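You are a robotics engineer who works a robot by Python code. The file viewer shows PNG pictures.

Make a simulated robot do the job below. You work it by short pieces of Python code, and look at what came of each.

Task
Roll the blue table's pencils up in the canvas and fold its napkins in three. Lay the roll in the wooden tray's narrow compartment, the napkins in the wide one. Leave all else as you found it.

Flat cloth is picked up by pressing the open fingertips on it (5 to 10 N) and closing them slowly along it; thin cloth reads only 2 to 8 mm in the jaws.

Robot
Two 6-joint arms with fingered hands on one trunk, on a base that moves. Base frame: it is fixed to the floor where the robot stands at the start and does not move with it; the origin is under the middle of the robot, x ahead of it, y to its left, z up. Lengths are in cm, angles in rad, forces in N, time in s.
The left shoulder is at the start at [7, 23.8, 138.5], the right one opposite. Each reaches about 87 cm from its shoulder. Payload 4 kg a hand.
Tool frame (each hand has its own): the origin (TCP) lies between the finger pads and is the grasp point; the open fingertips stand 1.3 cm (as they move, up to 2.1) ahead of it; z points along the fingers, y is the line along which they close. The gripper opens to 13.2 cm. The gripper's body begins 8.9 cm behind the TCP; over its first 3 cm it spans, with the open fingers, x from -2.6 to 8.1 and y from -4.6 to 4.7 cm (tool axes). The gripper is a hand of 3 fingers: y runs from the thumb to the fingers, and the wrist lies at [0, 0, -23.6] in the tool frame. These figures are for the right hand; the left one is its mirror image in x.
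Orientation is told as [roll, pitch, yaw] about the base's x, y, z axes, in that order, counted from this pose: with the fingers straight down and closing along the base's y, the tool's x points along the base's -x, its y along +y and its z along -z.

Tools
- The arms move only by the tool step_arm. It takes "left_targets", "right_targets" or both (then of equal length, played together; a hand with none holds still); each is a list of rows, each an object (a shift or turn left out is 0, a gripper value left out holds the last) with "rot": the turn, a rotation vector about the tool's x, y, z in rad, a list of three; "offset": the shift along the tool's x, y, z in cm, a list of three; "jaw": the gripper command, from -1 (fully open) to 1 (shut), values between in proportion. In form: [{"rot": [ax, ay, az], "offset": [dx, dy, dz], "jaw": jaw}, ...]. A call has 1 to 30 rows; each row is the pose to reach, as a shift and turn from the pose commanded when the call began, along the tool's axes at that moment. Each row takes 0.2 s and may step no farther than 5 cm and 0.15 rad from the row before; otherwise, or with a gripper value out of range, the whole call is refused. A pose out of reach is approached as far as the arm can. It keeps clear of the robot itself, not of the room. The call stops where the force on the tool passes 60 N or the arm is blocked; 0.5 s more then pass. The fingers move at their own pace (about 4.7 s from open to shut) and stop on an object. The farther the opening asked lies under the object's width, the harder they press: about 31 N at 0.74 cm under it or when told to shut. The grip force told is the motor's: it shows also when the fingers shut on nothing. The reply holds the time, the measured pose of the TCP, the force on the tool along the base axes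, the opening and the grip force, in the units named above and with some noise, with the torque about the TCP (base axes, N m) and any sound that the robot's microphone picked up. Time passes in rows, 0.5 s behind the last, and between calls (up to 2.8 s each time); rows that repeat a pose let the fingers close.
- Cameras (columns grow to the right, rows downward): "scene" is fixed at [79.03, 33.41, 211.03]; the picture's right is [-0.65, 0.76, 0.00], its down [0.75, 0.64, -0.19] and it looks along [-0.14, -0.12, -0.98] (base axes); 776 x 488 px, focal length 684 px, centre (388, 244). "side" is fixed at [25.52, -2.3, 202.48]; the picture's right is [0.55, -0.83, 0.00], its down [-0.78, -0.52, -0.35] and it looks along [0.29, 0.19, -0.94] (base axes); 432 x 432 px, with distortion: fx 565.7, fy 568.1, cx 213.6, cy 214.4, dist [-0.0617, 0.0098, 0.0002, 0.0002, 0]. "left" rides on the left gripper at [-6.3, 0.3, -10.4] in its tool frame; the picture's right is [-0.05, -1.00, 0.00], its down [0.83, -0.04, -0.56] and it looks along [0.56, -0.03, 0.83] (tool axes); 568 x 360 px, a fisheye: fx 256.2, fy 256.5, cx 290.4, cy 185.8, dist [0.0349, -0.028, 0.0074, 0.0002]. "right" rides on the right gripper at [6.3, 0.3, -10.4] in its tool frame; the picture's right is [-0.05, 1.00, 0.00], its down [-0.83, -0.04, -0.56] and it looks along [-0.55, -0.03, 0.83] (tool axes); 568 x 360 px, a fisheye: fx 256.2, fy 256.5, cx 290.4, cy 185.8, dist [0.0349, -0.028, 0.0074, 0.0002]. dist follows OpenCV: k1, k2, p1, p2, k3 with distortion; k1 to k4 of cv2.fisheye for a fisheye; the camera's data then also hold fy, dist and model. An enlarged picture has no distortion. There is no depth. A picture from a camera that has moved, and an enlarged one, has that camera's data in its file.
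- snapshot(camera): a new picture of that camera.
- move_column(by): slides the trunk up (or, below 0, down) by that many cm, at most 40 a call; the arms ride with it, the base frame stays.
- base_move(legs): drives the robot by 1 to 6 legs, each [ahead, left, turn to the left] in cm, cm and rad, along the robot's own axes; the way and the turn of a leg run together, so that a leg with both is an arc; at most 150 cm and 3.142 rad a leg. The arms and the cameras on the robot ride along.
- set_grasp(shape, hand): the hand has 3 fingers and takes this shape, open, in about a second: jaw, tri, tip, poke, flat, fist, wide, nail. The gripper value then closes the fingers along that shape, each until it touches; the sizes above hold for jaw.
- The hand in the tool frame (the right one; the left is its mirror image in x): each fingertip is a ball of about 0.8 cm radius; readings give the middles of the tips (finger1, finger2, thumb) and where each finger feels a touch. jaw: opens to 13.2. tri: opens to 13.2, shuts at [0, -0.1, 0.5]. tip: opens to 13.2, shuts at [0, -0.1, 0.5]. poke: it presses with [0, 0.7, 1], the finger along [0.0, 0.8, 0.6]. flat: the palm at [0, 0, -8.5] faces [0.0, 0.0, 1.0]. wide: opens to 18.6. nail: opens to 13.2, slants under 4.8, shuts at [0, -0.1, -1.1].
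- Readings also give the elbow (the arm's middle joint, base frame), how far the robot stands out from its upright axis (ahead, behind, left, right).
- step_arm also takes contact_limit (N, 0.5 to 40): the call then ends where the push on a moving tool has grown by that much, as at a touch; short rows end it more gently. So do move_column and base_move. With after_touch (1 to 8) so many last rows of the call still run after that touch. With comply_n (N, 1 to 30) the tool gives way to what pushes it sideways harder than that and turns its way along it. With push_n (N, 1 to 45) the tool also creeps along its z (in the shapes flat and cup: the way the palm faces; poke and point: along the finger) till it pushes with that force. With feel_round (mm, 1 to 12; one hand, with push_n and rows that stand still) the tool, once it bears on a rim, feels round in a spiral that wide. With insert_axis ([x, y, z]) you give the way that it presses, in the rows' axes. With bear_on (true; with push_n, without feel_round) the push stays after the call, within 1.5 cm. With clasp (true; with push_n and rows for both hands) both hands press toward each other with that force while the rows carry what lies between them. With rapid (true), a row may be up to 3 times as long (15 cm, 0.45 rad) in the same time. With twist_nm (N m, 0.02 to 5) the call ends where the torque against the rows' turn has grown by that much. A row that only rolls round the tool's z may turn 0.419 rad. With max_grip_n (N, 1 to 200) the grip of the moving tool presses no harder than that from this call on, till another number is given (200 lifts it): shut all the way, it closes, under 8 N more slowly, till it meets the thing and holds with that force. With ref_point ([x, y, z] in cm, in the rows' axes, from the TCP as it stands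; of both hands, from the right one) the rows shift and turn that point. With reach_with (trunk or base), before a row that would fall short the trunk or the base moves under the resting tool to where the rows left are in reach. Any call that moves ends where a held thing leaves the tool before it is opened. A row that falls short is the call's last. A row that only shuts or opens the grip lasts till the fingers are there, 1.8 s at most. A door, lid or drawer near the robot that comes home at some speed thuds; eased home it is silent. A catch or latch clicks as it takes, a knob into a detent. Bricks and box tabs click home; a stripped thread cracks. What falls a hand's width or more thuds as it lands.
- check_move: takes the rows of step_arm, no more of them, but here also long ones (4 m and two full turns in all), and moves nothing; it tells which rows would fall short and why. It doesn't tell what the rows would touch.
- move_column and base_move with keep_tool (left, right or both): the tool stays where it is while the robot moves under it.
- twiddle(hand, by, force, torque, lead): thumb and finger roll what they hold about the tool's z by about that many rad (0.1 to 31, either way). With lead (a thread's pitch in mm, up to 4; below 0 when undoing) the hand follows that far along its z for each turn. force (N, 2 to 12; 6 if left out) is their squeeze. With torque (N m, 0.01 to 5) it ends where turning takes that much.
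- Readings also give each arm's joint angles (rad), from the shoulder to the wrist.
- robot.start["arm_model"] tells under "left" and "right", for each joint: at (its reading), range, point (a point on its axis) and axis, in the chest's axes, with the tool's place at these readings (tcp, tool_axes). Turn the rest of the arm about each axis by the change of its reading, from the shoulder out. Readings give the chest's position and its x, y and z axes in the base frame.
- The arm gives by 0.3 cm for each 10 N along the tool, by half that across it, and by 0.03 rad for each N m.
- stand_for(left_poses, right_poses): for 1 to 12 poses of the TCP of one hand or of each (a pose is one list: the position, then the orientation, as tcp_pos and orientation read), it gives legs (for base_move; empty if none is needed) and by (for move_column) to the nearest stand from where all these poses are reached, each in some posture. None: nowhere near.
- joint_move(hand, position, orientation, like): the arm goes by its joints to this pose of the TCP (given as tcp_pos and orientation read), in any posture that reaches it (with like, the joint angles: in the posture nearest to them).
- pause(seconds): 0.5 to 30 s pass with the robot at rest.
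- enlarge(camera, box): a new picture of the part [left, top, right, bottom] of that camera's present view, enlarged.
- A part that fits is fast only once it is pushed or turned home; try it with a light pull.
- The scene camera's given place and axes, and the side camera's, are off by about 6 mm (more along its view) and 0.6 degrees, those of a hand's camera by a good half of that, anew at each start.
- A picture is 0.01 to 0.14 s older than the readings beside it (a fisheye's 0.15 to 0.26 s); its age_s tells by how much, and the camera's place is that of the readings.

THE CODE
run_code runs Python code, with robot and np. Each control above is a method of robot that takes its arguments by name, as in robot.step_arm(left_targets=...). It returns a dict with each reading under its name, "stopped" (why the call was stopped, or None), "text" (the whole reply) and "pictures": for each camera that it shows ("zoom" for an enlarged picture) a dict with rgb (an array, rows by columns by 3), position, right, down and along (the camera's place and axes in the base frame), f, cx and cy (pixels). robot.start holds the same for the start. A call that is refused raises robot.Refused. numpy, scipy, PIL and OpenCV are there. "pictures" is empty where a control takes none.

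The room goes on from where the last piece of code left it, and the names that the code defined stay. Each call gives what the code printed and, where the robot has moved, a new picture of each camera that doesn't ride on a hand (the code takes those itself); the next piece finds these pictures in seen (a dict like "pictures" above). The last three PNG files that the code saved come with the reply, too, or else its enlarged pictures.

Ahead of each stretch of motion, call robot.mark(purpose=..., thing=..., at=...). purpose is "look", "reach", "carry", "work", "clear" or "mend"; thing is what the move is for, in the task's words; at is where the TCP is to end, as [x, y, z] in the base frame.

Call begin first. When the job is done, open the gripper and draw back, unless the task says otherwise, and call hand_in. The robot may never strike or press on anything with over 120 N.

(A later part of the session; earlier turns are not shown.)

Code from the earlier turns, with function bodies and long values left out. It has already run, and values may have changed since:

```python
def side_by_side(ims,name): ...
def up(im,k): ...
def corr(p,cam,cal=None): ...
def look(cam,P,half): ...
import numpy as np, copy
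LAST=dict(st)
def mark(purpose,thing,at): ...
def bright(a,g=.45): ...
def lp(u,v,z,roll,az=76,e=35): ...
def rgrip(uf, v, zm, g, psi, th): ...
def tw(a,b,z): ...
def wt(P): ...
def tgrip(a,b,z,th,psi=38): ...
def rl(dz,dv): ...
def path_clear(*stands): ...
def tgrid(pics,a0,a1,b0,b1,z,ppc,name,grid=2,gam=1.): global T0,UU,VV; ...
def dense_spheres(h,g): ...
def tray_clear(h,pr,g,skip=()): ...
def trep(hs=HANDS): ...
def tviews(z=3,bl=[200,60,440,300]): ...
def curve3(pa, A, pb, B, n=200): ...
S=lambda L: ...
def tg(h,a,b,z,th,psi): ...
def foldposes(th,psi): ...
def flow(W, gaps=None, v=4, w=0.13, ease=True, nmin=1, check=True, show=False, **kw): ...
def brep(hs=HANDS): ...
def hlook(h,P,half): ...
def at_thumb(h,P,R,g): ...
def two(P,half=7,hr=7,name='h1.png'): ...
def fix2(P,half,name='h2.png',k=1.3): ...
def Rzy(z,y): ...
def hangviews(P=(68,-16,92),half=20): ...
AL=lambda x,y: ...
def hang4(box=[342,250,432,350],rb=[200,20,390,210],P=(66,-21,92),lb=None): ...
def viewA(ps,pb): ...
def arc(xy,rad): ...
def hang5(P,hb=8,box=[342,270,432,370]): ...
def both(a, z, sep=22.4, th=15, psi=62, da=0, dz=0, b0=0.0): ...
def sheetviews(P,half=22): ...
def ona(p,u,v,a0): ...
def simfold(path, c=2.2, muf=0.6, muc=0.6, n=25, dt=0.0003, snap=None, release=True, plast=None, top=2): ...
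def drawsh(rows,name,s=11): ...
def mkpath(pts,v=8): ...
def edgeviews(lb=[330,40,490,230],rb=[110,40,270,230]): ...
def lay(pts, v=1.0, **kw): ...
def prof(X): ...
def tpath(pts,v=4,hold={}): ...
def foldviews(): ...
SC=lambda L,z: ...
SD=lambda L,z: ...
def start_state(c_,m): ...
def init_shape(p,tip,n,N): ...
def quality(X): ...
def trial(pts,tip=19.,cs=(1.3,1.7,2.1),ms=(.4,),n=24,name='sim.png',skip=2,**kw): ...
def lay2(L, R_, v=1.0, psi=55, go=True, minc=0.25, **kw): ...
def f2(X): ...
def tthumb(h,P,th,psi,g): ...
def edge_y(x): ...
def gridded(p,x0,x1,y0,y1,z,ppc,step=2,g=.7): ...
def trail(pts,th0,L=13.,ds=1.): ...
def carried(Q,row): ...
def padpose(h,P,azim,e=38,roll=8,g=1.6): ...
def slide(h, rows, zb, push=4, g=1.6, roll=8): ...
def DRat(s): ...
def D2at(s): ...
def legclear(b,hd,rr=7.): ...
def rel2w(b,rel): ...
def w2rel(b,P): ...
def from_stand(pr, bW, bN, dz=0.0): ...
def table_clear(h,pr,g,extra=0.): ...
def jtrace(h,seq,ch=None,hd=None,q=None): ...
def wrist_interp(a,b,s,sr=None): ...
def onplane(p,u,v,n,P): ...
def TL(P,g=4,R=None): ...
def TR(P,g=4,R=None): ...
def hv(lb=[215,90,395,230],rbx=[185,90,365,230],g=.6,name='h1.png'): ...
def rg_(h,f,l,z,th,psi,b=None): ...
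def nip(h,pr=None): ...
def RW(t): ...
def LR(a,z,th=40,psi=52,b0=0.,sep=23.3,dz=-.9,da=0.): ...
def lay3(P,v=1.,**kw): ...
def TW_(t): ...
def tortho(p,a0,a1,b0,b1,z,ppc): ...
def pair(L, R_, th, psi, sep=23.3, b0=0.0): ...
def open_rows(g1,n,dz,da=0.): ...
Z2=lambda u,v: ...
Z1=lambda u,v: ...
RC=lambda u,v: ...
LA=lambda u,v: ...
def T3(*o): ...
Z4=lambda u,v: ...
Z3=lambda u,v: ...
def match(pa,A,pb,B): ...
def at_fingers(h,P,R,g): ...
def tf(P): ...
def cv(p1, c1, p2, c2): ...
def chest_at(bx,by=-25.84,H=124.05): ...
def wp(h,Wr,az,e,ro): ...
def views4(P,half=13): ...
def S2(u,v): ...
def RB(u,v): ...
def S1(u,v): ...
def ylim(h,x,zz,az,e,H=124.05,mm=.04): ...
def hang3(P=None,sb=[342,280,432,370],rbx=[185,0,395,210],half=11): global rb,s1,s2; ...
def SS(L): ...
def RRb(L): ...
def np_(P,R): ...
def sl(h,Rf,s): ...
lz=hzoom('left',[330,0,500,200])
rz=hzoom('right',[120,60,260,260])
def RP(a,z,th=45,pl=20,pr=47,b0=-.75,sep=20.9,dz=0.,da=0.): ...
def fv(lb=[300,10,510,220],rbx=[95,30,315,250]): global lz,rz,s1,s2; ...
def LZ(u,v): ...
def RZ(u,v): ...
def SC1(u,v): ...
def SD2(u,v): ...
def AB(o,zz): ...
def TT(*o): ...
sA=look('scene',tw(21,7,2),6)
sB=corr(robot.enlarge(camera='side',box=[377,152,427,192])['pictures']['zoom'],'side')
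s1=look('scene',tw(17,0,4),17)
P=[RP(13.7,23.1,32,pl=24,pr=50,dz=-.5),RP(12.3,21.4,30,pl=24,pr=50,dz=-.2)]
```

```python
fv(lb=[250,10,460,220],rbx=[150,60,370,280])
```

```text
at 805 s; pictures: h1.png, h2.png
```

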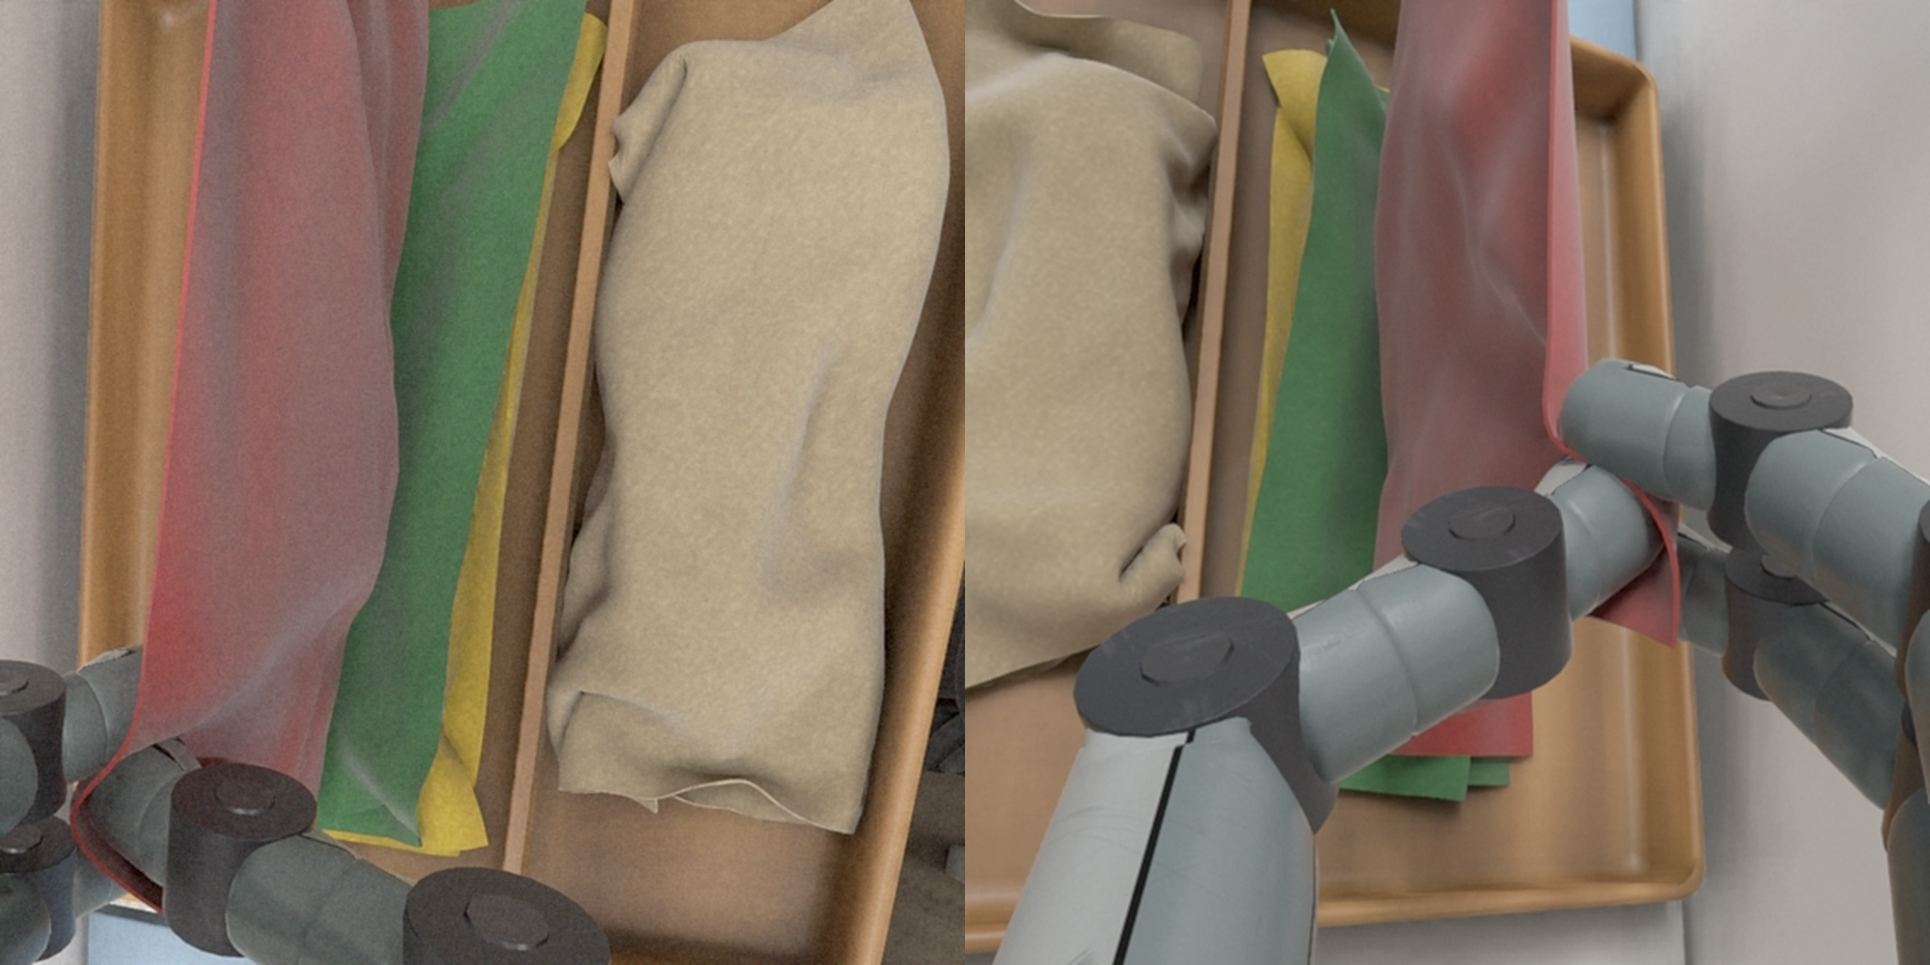

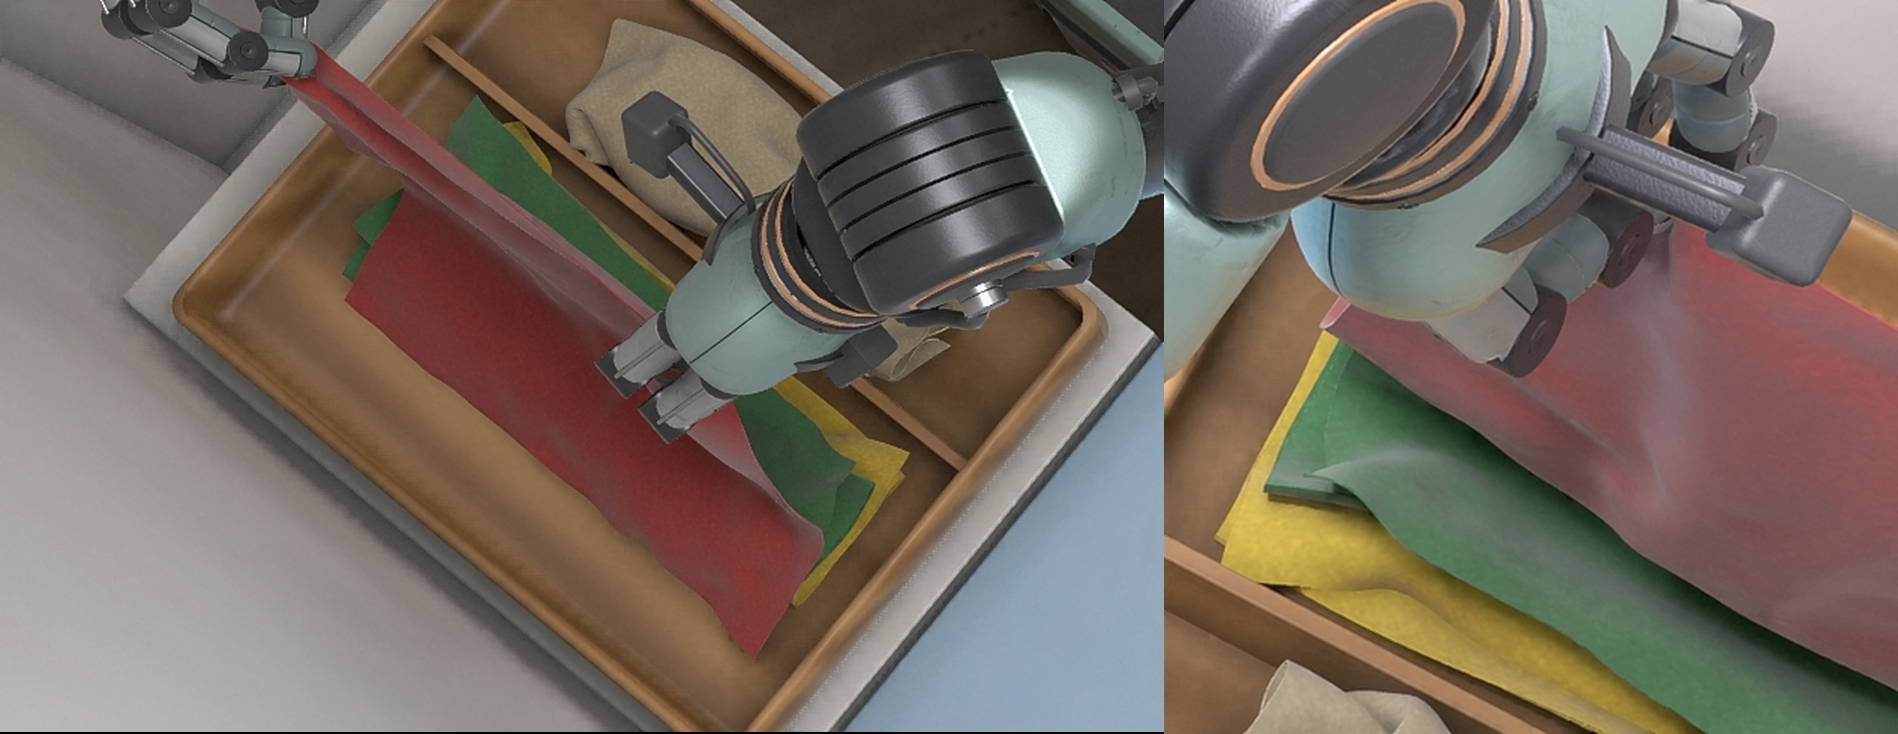

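```python
print('edge',[AB(SC1(*p),.4) for p in [(345,299),(440,380),(540,460),(620,530),(700,600),(753,659)]])
print('R4',TT(SC1(345,299),RZ(1532,756)))
# belly silhouettes from both hand cameras and the side camera
Lb=np.array([(318,820),(335,700),(352,620),(385,550),(399,450),(390,320),(403,200),(422,130),(430,30)])/1.7
Rb=(np.array([(1374,570),(1388,450),(1378,300),(1376,200),(1390,90),(1400,10)])-[965,0])/1.7
for zz in (3,5,8):
    print(zz,'L',[AB((lz,u,v),zz) for u,v in Lb]); print('  R',[AB((rz,u,v),zz) for u,v in Rb]); print('  S',[AB(SD2(*p),zz) for p in [(1320,325),(1400,378),(1500,440),(1600,515),(1700,575),(1800,630),(1895,688)]])
print(wt(lz['position']),wt(rz['position']))
print('left side edge',TT(SC1(823,545),SD2(1320,325)))
```

```text
edge [[20.8, -12.8], [21.0, -6.6], [20.9, -0.2], [21.1, 5.0], [21.3, 10.1], [21.8, 13.9]]
R4 ([20.7, -12.8, 0.3], 0.1)
3 L [[15.4, 13.0], [15.2, 8.7], [14.8, 6.0], [13.9, 3.6], [13.7, 0.5], [14.4, -3.5], [14.3, -7.0], [13.9, -8.9], [13.9, -11.6]]
  R [[14.0, -7.1], [14.3, -2.9], [13.8, 2.6], [13.6, 6.6], [14.0, 11.6], [14.3, 15.4]]
  S [[16.4, 14.2], [16.0, 11.8], [15.7, 8.8], [15.1, 5.8], [14.9, 3.0], [14.8, 0.2], [14.5, -2.5]]
5 L [[14.8, 12.7], [14.6, 8.7], [14.2, 6.1], [13.4, 4.0], [13.2, 1.0], [13.8, -2.7], [13.8, -6.0], [13.4, -7.7], [13.4, -10.3]]
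  R [[13.4, -7.7], [13.8, -3.8], [13.3, 1.4], [13.1, 5.1], [13.5, 9.7], [13.8, 13.3]]
  S [[15.2, 14.2], [14.9, 11.8], [14.6, 9.0], [14.0, 6.0], [13.8, 3.2], [13.7, 0.5], [13.5, -2.2]]
8 L [[13.9, 12.3], [13.7, 8.7], [13.4, 6.4], [12.6, 4.5], [12.4, 1.8], [13.0, -1.5], [12.9, -4.4], [12.6, -6.0], [12.6, -8.2]]
  R [[12.6, -8.6], [12.9, -5.1], [12.5, -0.5], [12.4, 2.8], [12.7, 6.9], [12.9, 10.1]]
  S [[13.6, 14.3], [13.3, 12.0], [13.0, 9.2], [12.4, 6.3], [12.2, 3.5], [12.1, 0.9], [11.9, -1.7]]
[[ 6.2   8.52 32.65]] [[  6.21 -15.46  32.07]]
left side edge ([15.5, 14.2, 4.6], 0.02)
at 805 s; pictures: none, as the robot has not moved
```

```python
P=[RP(11.4,19.5,29,pl=23,pr=50),RP(12.0,18.2,28,pl=22,pr=49),RP(13.6,16.7,27,pl=22,pr=48),RP(15.6,14.6,25,pl=21,pr=47)]
mark('work','red napkin',tg('right',*P[-1][1])[0])
r=lay3(P,v=.8)
```

```text
clear {'left': (8.53, 'wall', 3), 'right': (7.86, 'wall', 7)} sep [20.9 20.9 20.9 20.9] {'left': (0.08, 0, 0.02), 'right': (0.07, 4, 0.01)}
12 rows {'left': (0.08, 0, 0.02), 'right': (0.07, 4, 0.01)}
left None tcp [90.49, -6.1, 95.58] gap 0.0 grip 30.9 tips [[90.9, -7.4, 95.6], [91.1, -5.2, 94.8], [90.7, -6.1, 95.7]] F [-1.4, -7.1, 26.5]
right None tcp [91.61, -27.33, 95.43] gap 0.08 grip 31.0 tips [[91.5, -26.3, 96.1], [92.7, -27.9, 94.7], [91.6, -27.4, 95.5]] F [-0.9, 0.5, -0.7]
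at 808 s; pictures: scene, side
```

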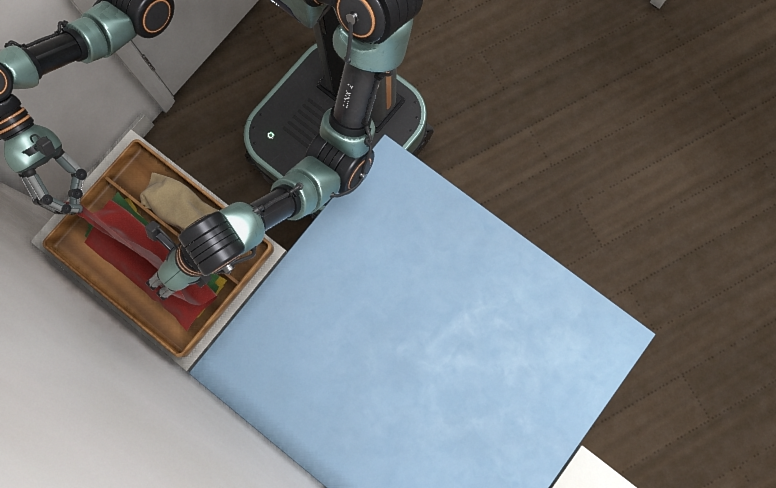

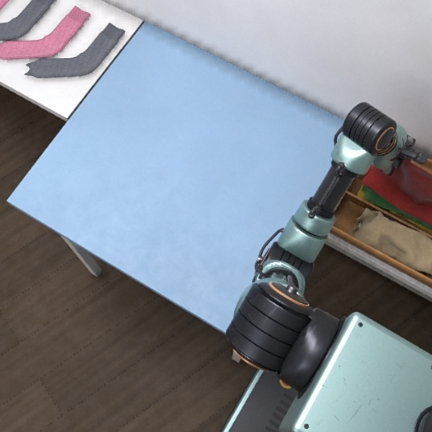

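```python
fv(lb=[270,0,490,220],rbx=[110,10,350,250])
```

```text
at 810 s; pictures: h1.png, h2.png
```

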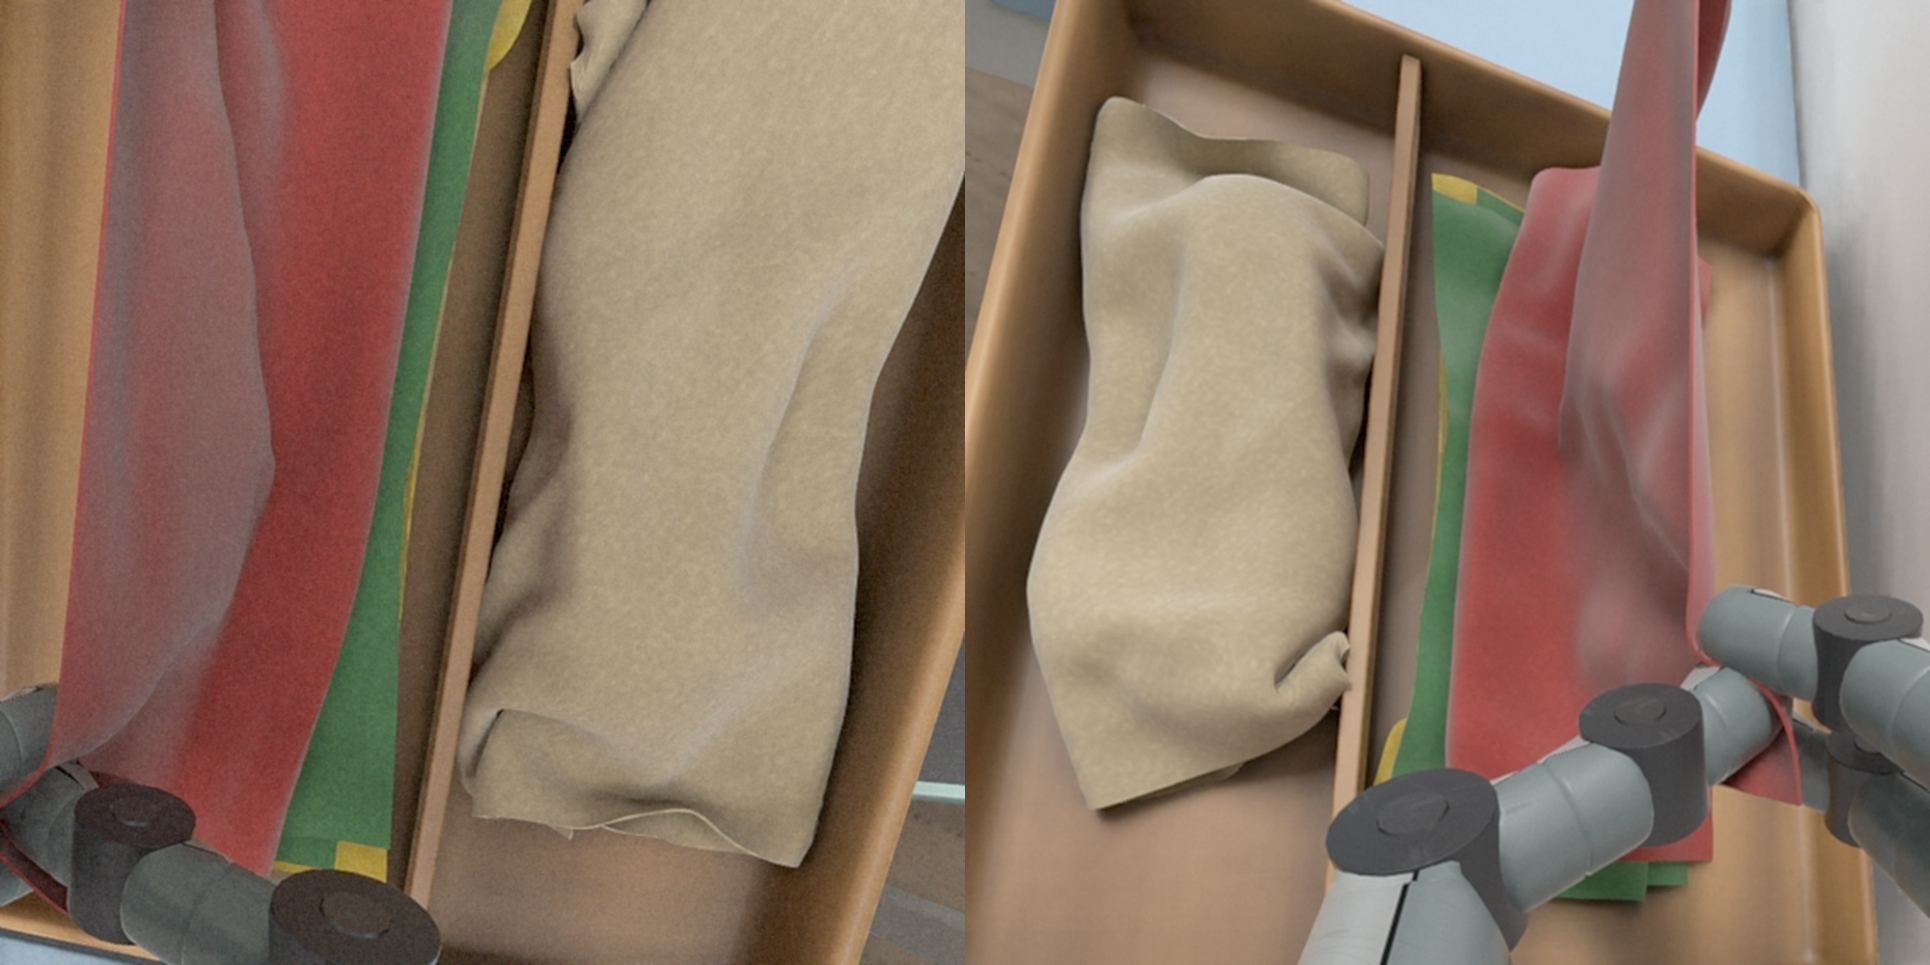

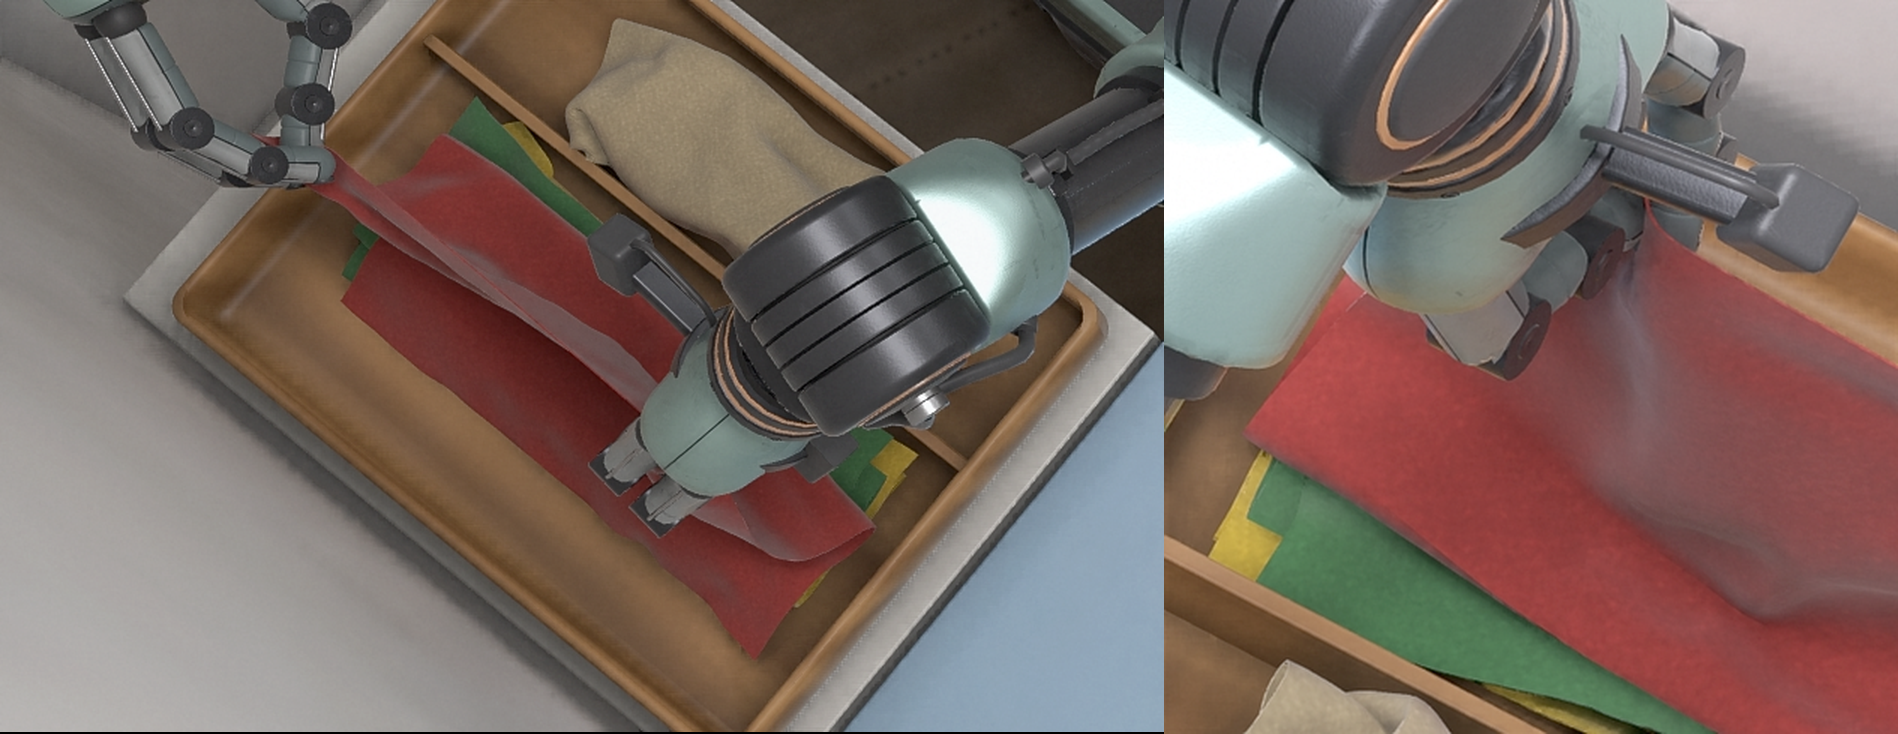

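```python
print(LAST['left_elbow'],LAST['right_elbow'],LAST['left_ft_torque'],wt(nip('left')),wt(nip('right')))
print('fold left end',TT(SC1(874,528),SD2(1246,437)),'right end',TT(SC1(441,134),LZ(455,-60)))
Lb=np.array([(270,870),(300,765),(330,680),(360,570),(380,460),(398,340),(420,200),(450,0)])/1.7
Rb=(np.array([(1447,760),(1455,640),(1466,500),(1485,340),(1510,260),(1533,180)])-[965,0])/1.7
for zz in (1.5,2.5):
    print(zz,'L',[AB((lz,u,v),zz) for u,v in Lb]); print('  R',[AB((rz,u,v),zz) for u,v in Rb]); print('  S',[AB(SD2(*p),zz) for p in [(1246,437),(1400,532),(1500,605),(1600,672),(1700,730)]]); print('  C',[AB(SC1(*p),zz) for p in [(441,134),(520,185),(580,232),(835,480),(874,528)]])
print('edge',[AB(SC1(*p),.4) for p in [(342,299),(440,385),(540,465),(620,535),(700,600),(755,659)]])
```

```text
[55.5, 2.0, 96.1] [56.9, -45.7, 96.1] [-0.16, -0.18, -0.05] [[15.65  9.71 14.64]] [[ 15.69 -11.11  14.58]]
fold left end ([13.7, 14.4, 0.7], 0.02) right end ([12.1, -19.2, -8.8], 0.28)
1.5 L [[13.4, 13.9], [12.8, 10.2], [12.2, 7.4], [11.7, 4.1], [11.6, 1.0], [11.5, -2.1], [11.4, -5.5], [11.3, -9.9]]
  R [[11.3, -9.7], [11.3, -5.6], [11.4, -0.4], [11.8, 6.4], [12.6, 10.3], [13.4, 14.6]]
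  S [[13.3, 14.4], [12.9, 9.9], [12.4, 6.8], [12.0, 3.9], [11.8, 1.1]]
  C [[11.9, -14.1], [11.5, -9.4], [11.4, -5.6], [13.0, 11.7], [13.6, 14.6]]
2.5 L [[13.3, 13.7], [12.7, 10.1], [12.1, 7.5], [11.7, 4.3], [11.5, 1.3], [11.5, -1.7], [11.4, -5.0], [11.3, -9.2]]
  R [[11.2, -9.9], [11.3, -6.0], [11.4, -1.0], [11.8, 5.5], [12.5, 9.3], [13.3, 13.4]]
  S [[12.8, 14.4], [12.4, 9.9], [11.8, 6.9], [11.4, 4.0], [11.3, 1.2]]
  C [[11.9, -13.6], [11.4, -9.0], [11.4, -5.2], [13.0, 12.0], [13.6, 14.9]]
edge [[20.9, -12.9], [21.1, -6.4], [21.1, -0.1], [21.3, 5.1], [21.3, 10.1], [21.8, 13.9]]
at 810 s; pictures: none, as the robot has not moved
```

```python
P=[RP(18.1,12.4,21,pl=21,pr=46,dz=.2,da=-.3),RP(20.4,10.1,17,pl=20,pr=46,dz=.4,da=-.6)]
mark('work','red napkin',tg('right',*P[-1][1])[0])
r=lay3(P,v=.8)
```

```text
clear {'left': (2.75, 'wall', 3), 'right': (2.89, 'wall', 7)} sep [20.9 20.9] {'left': (0.17, 0, 0.02), 'right': (0.09, 0, 0.02)}
10 rows {'left': (0.17, 0, 0.02), 'right': (0.09, 0, 0.02)}
left None tcp [95.58, -5.9, 90.9] gap 0.0 grip 30.8 tips [[96.0, -7.2, 90.9], [96.3, -5.0, 90.1], [95.8, -5.9, 91.0]] F [-0.2, -1.6, -0.3]
right None tcp [96.1, -27.14, 91.1] gap 0.08 grip 30.9 tips [[96.1, -26.1, 91.8], [97.1, -27.7, 90.2], [96.2, -27.2, 91.2]] F [-1.1, 1.5, -0.9]
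at 812 s; pictures: scene, side
```

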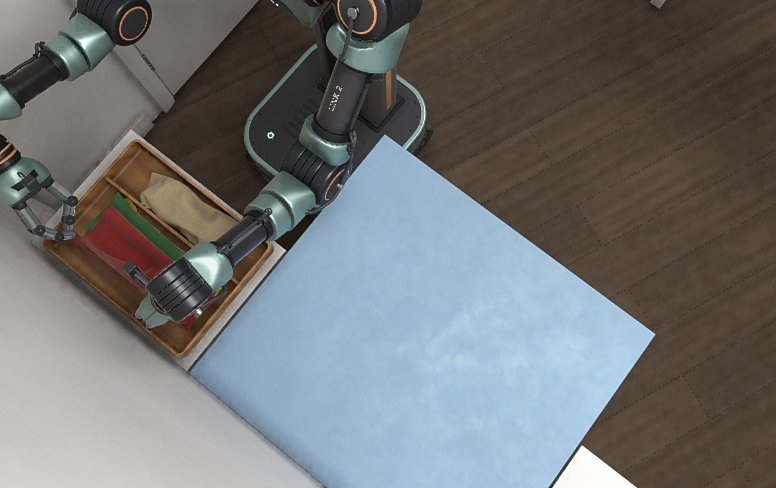

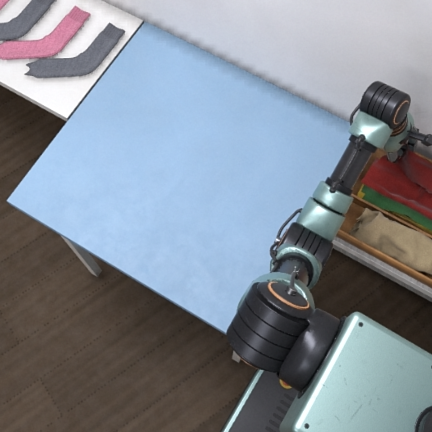

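```python
fv(lb=[280,0,520,240],rbx=[70,10,330,270])
```

```text
at 812 s; pictures: h1.png, h2.png
```

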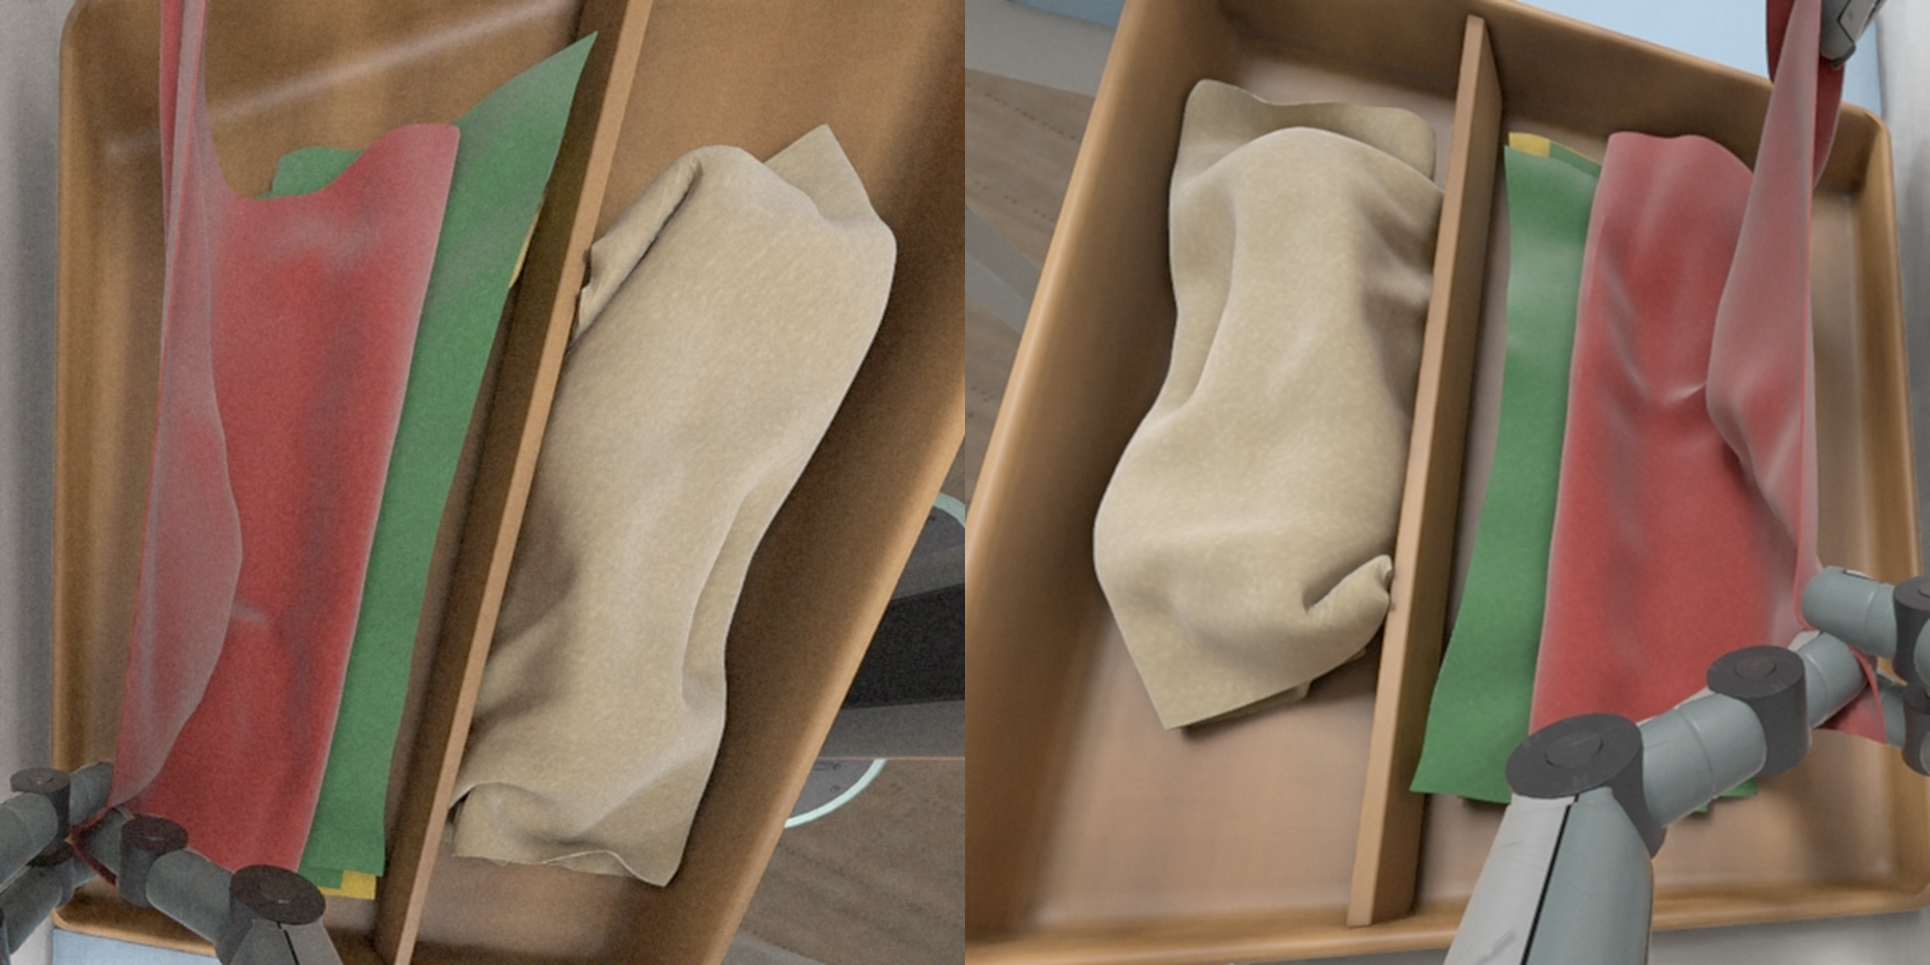

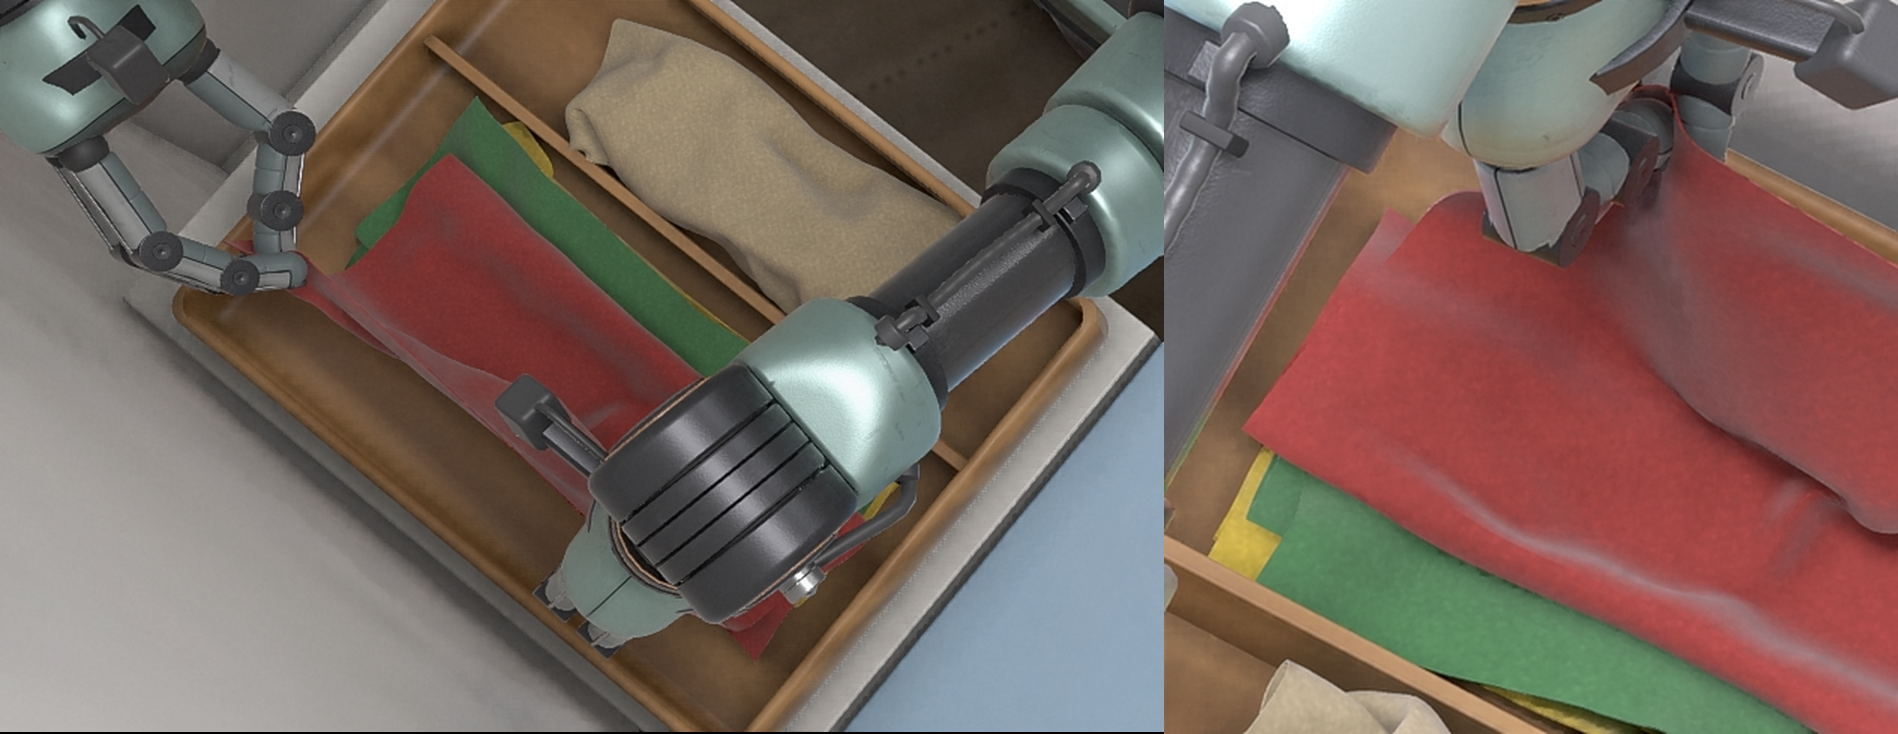

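```python
print('fold left end',TT(RZ(1610,133),SD2(1244,428)),'right end',TT(SC1(449,155),LZ(459,128)))
Lb=np.array([(298,870),(320,770),(350,630),(385,470),(420,290),(459,128)])/1.7
Rb=(np.array([(1530,730),(1548,600),(1565,450),(1580,280),(1605,150)])-[965,0])/1.7
for zz in (1.5,2.5):
    print(zz,'L',[AB((lz,u,v),zz) for u,v in Lb]); print('  R',[AB((rz,u,v),zz) for u,v in Rb]); print('  S',[AB(SD2(*p),zz) for p in [(1244,428),(1400,530),(1500,585),(1600,630),(1700,680)]]); print('  C',[AB(SC1(*p),zz) for p in [(449,155),(530,225),(620,300),(700,375)]])
print('green corners',TT(SC1(476,98),LZ(597,32)),TT(LZ(383,877),RZ(1505,146)))
A=np.array([(449,155),(415,180),(402,215),(380,240),(350,268),(325,278),(305,262)])/1.5
B=np.array([(459,128),(420,124),(380,135),(345,170),(310,192),(250,198),(225,180),(210,135),(205,60)])/1.7
print([wt(x[:3])[0].round(1).tolist()+[x[3]] for x in match(s1,A,lz,B)])
print(wt(nip('left')),wt(nip('right')))
```

```text
fold left end ([13.6, 14.6, 1.4], 0.05) right end ([12.3, -13.0, 1.6], 0.12)
1.5 L [[13.4, 12.9], [13.2, 8.0], [12.9, 2.1], [12.6, -3.6], [12.5, -8.9], [12.2, -13.0]]
  R [[12.2, -11.5], [12.5, -6.9], [12.7, -1.0], [12.9, 6.6], [13.5, 13.5]]
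  S [[13.5, 14.6], [13.0, 9.9], [12.9, 7.1], [13.0, 4.4], [13.0, 1.6]]
  C [[12.4, -13.1], [12.6, -7.8], [12.8, -1.9], [13.2, 3.4]]
2.5 L [[13.6, 12.6], [13.4, 8.0], [13.1, 2.4], [12.9, -3.0], [12.8, -8.1], [12.5, -12.0]]
  R [[12.4, -11.6], [12.7, -7.3], [12.9, -1.6], [13.0, 5.6], [13.7, 12.2]]
  S [[13.0, 14.6], [12.4, 10.0], [12.3, 7.2], [12.5, 4.5], [12.5, 1.8]]
  C [[12.4, -12.6], [12.6, -7.3], [12.7, -1.5], [13.1, 3.8]]
green corners ([9.4, -13.4, 2.4], 0.16) ([9.6, 12.8, 1.2], 0.02)
[[12.5, -13.1, 1.5, 0.0], [14.4, -13.7, 1.3, 0.0], [16.1, -13.2, 0.8, 0.01], [17.7, -13.3, 0.8, 0.02], [19.4, -13.2, 1.5, 0.02], [20.2, -12.3, 4.3, 0.0], [20.5, -15.0, 1.4, 0.0]]
[[20.69  9.67  9.94]] [[ 20.15 -11.15  10.24]]
at 812 s; pictures: none, as the robot has not moved
```

```python
P=[RP(21.05,8.9,20,pl=20,pr=46,dz=.1,da=-.7),RP(20.2,7.8,20,pl=20,pr=46,dz=.1,da=-.8),RP(17.9,5.9,18,pl=20,pr=46,dz=.1,da=-.8)]
mark('work','red napkin',tg('right',*P[-1][1])[0])
r=lay3(P,v=.7)
```

```text
clear {'left': (2.29, 'wall', 3), 'right': (2.47, 'wall', 7)} sep [20.9 20.9 20.9] {'left': (0.25, 0, 0.01), 'right': (0.11, 9, 0.01)}
10 rows {'left': (0.25, 0, 0.01), 'right': (0.11, 9, 0.01)}
left None tcp [93.2, -5.95, 86.8] gap 0.0 grip 31.0 tips [[93.6, -7.2, 86.8], [93.9, -5.0, 86.0], [93.4, -6.0, 86.9]] F [-0.1, -1.9, 0.3]
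right None tcp [93.56, -27.22, 86.8] gap 0.08 grip 30.9 tips [[93.6, -26.2, 87.5], [94.6, -27.8, 85.9], [93.6, -27.2, 86.9]] F [-0.8, 1.5, -0.3]
at 815 s; pictures: scene, side
```

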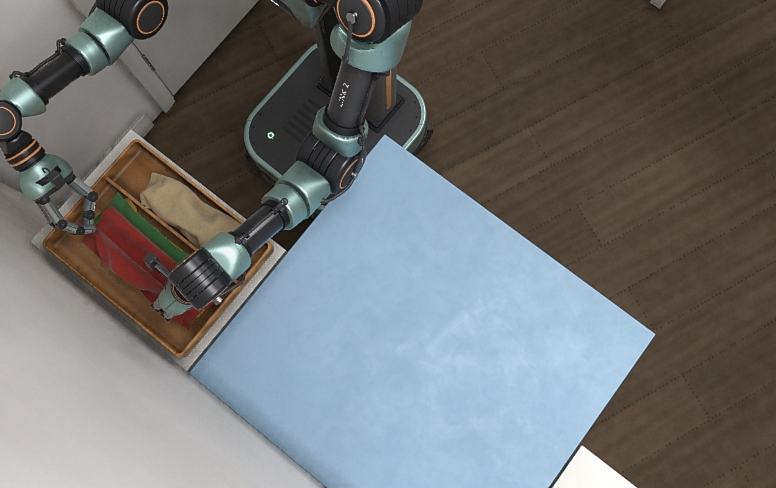

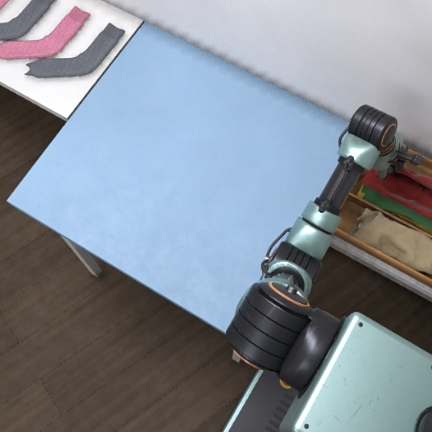

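```python
fv(lb=[200,0,460,260],rbx=[130,0,390,260])
```

```text
at 815 s; pictures: h1.png, h2.png
```

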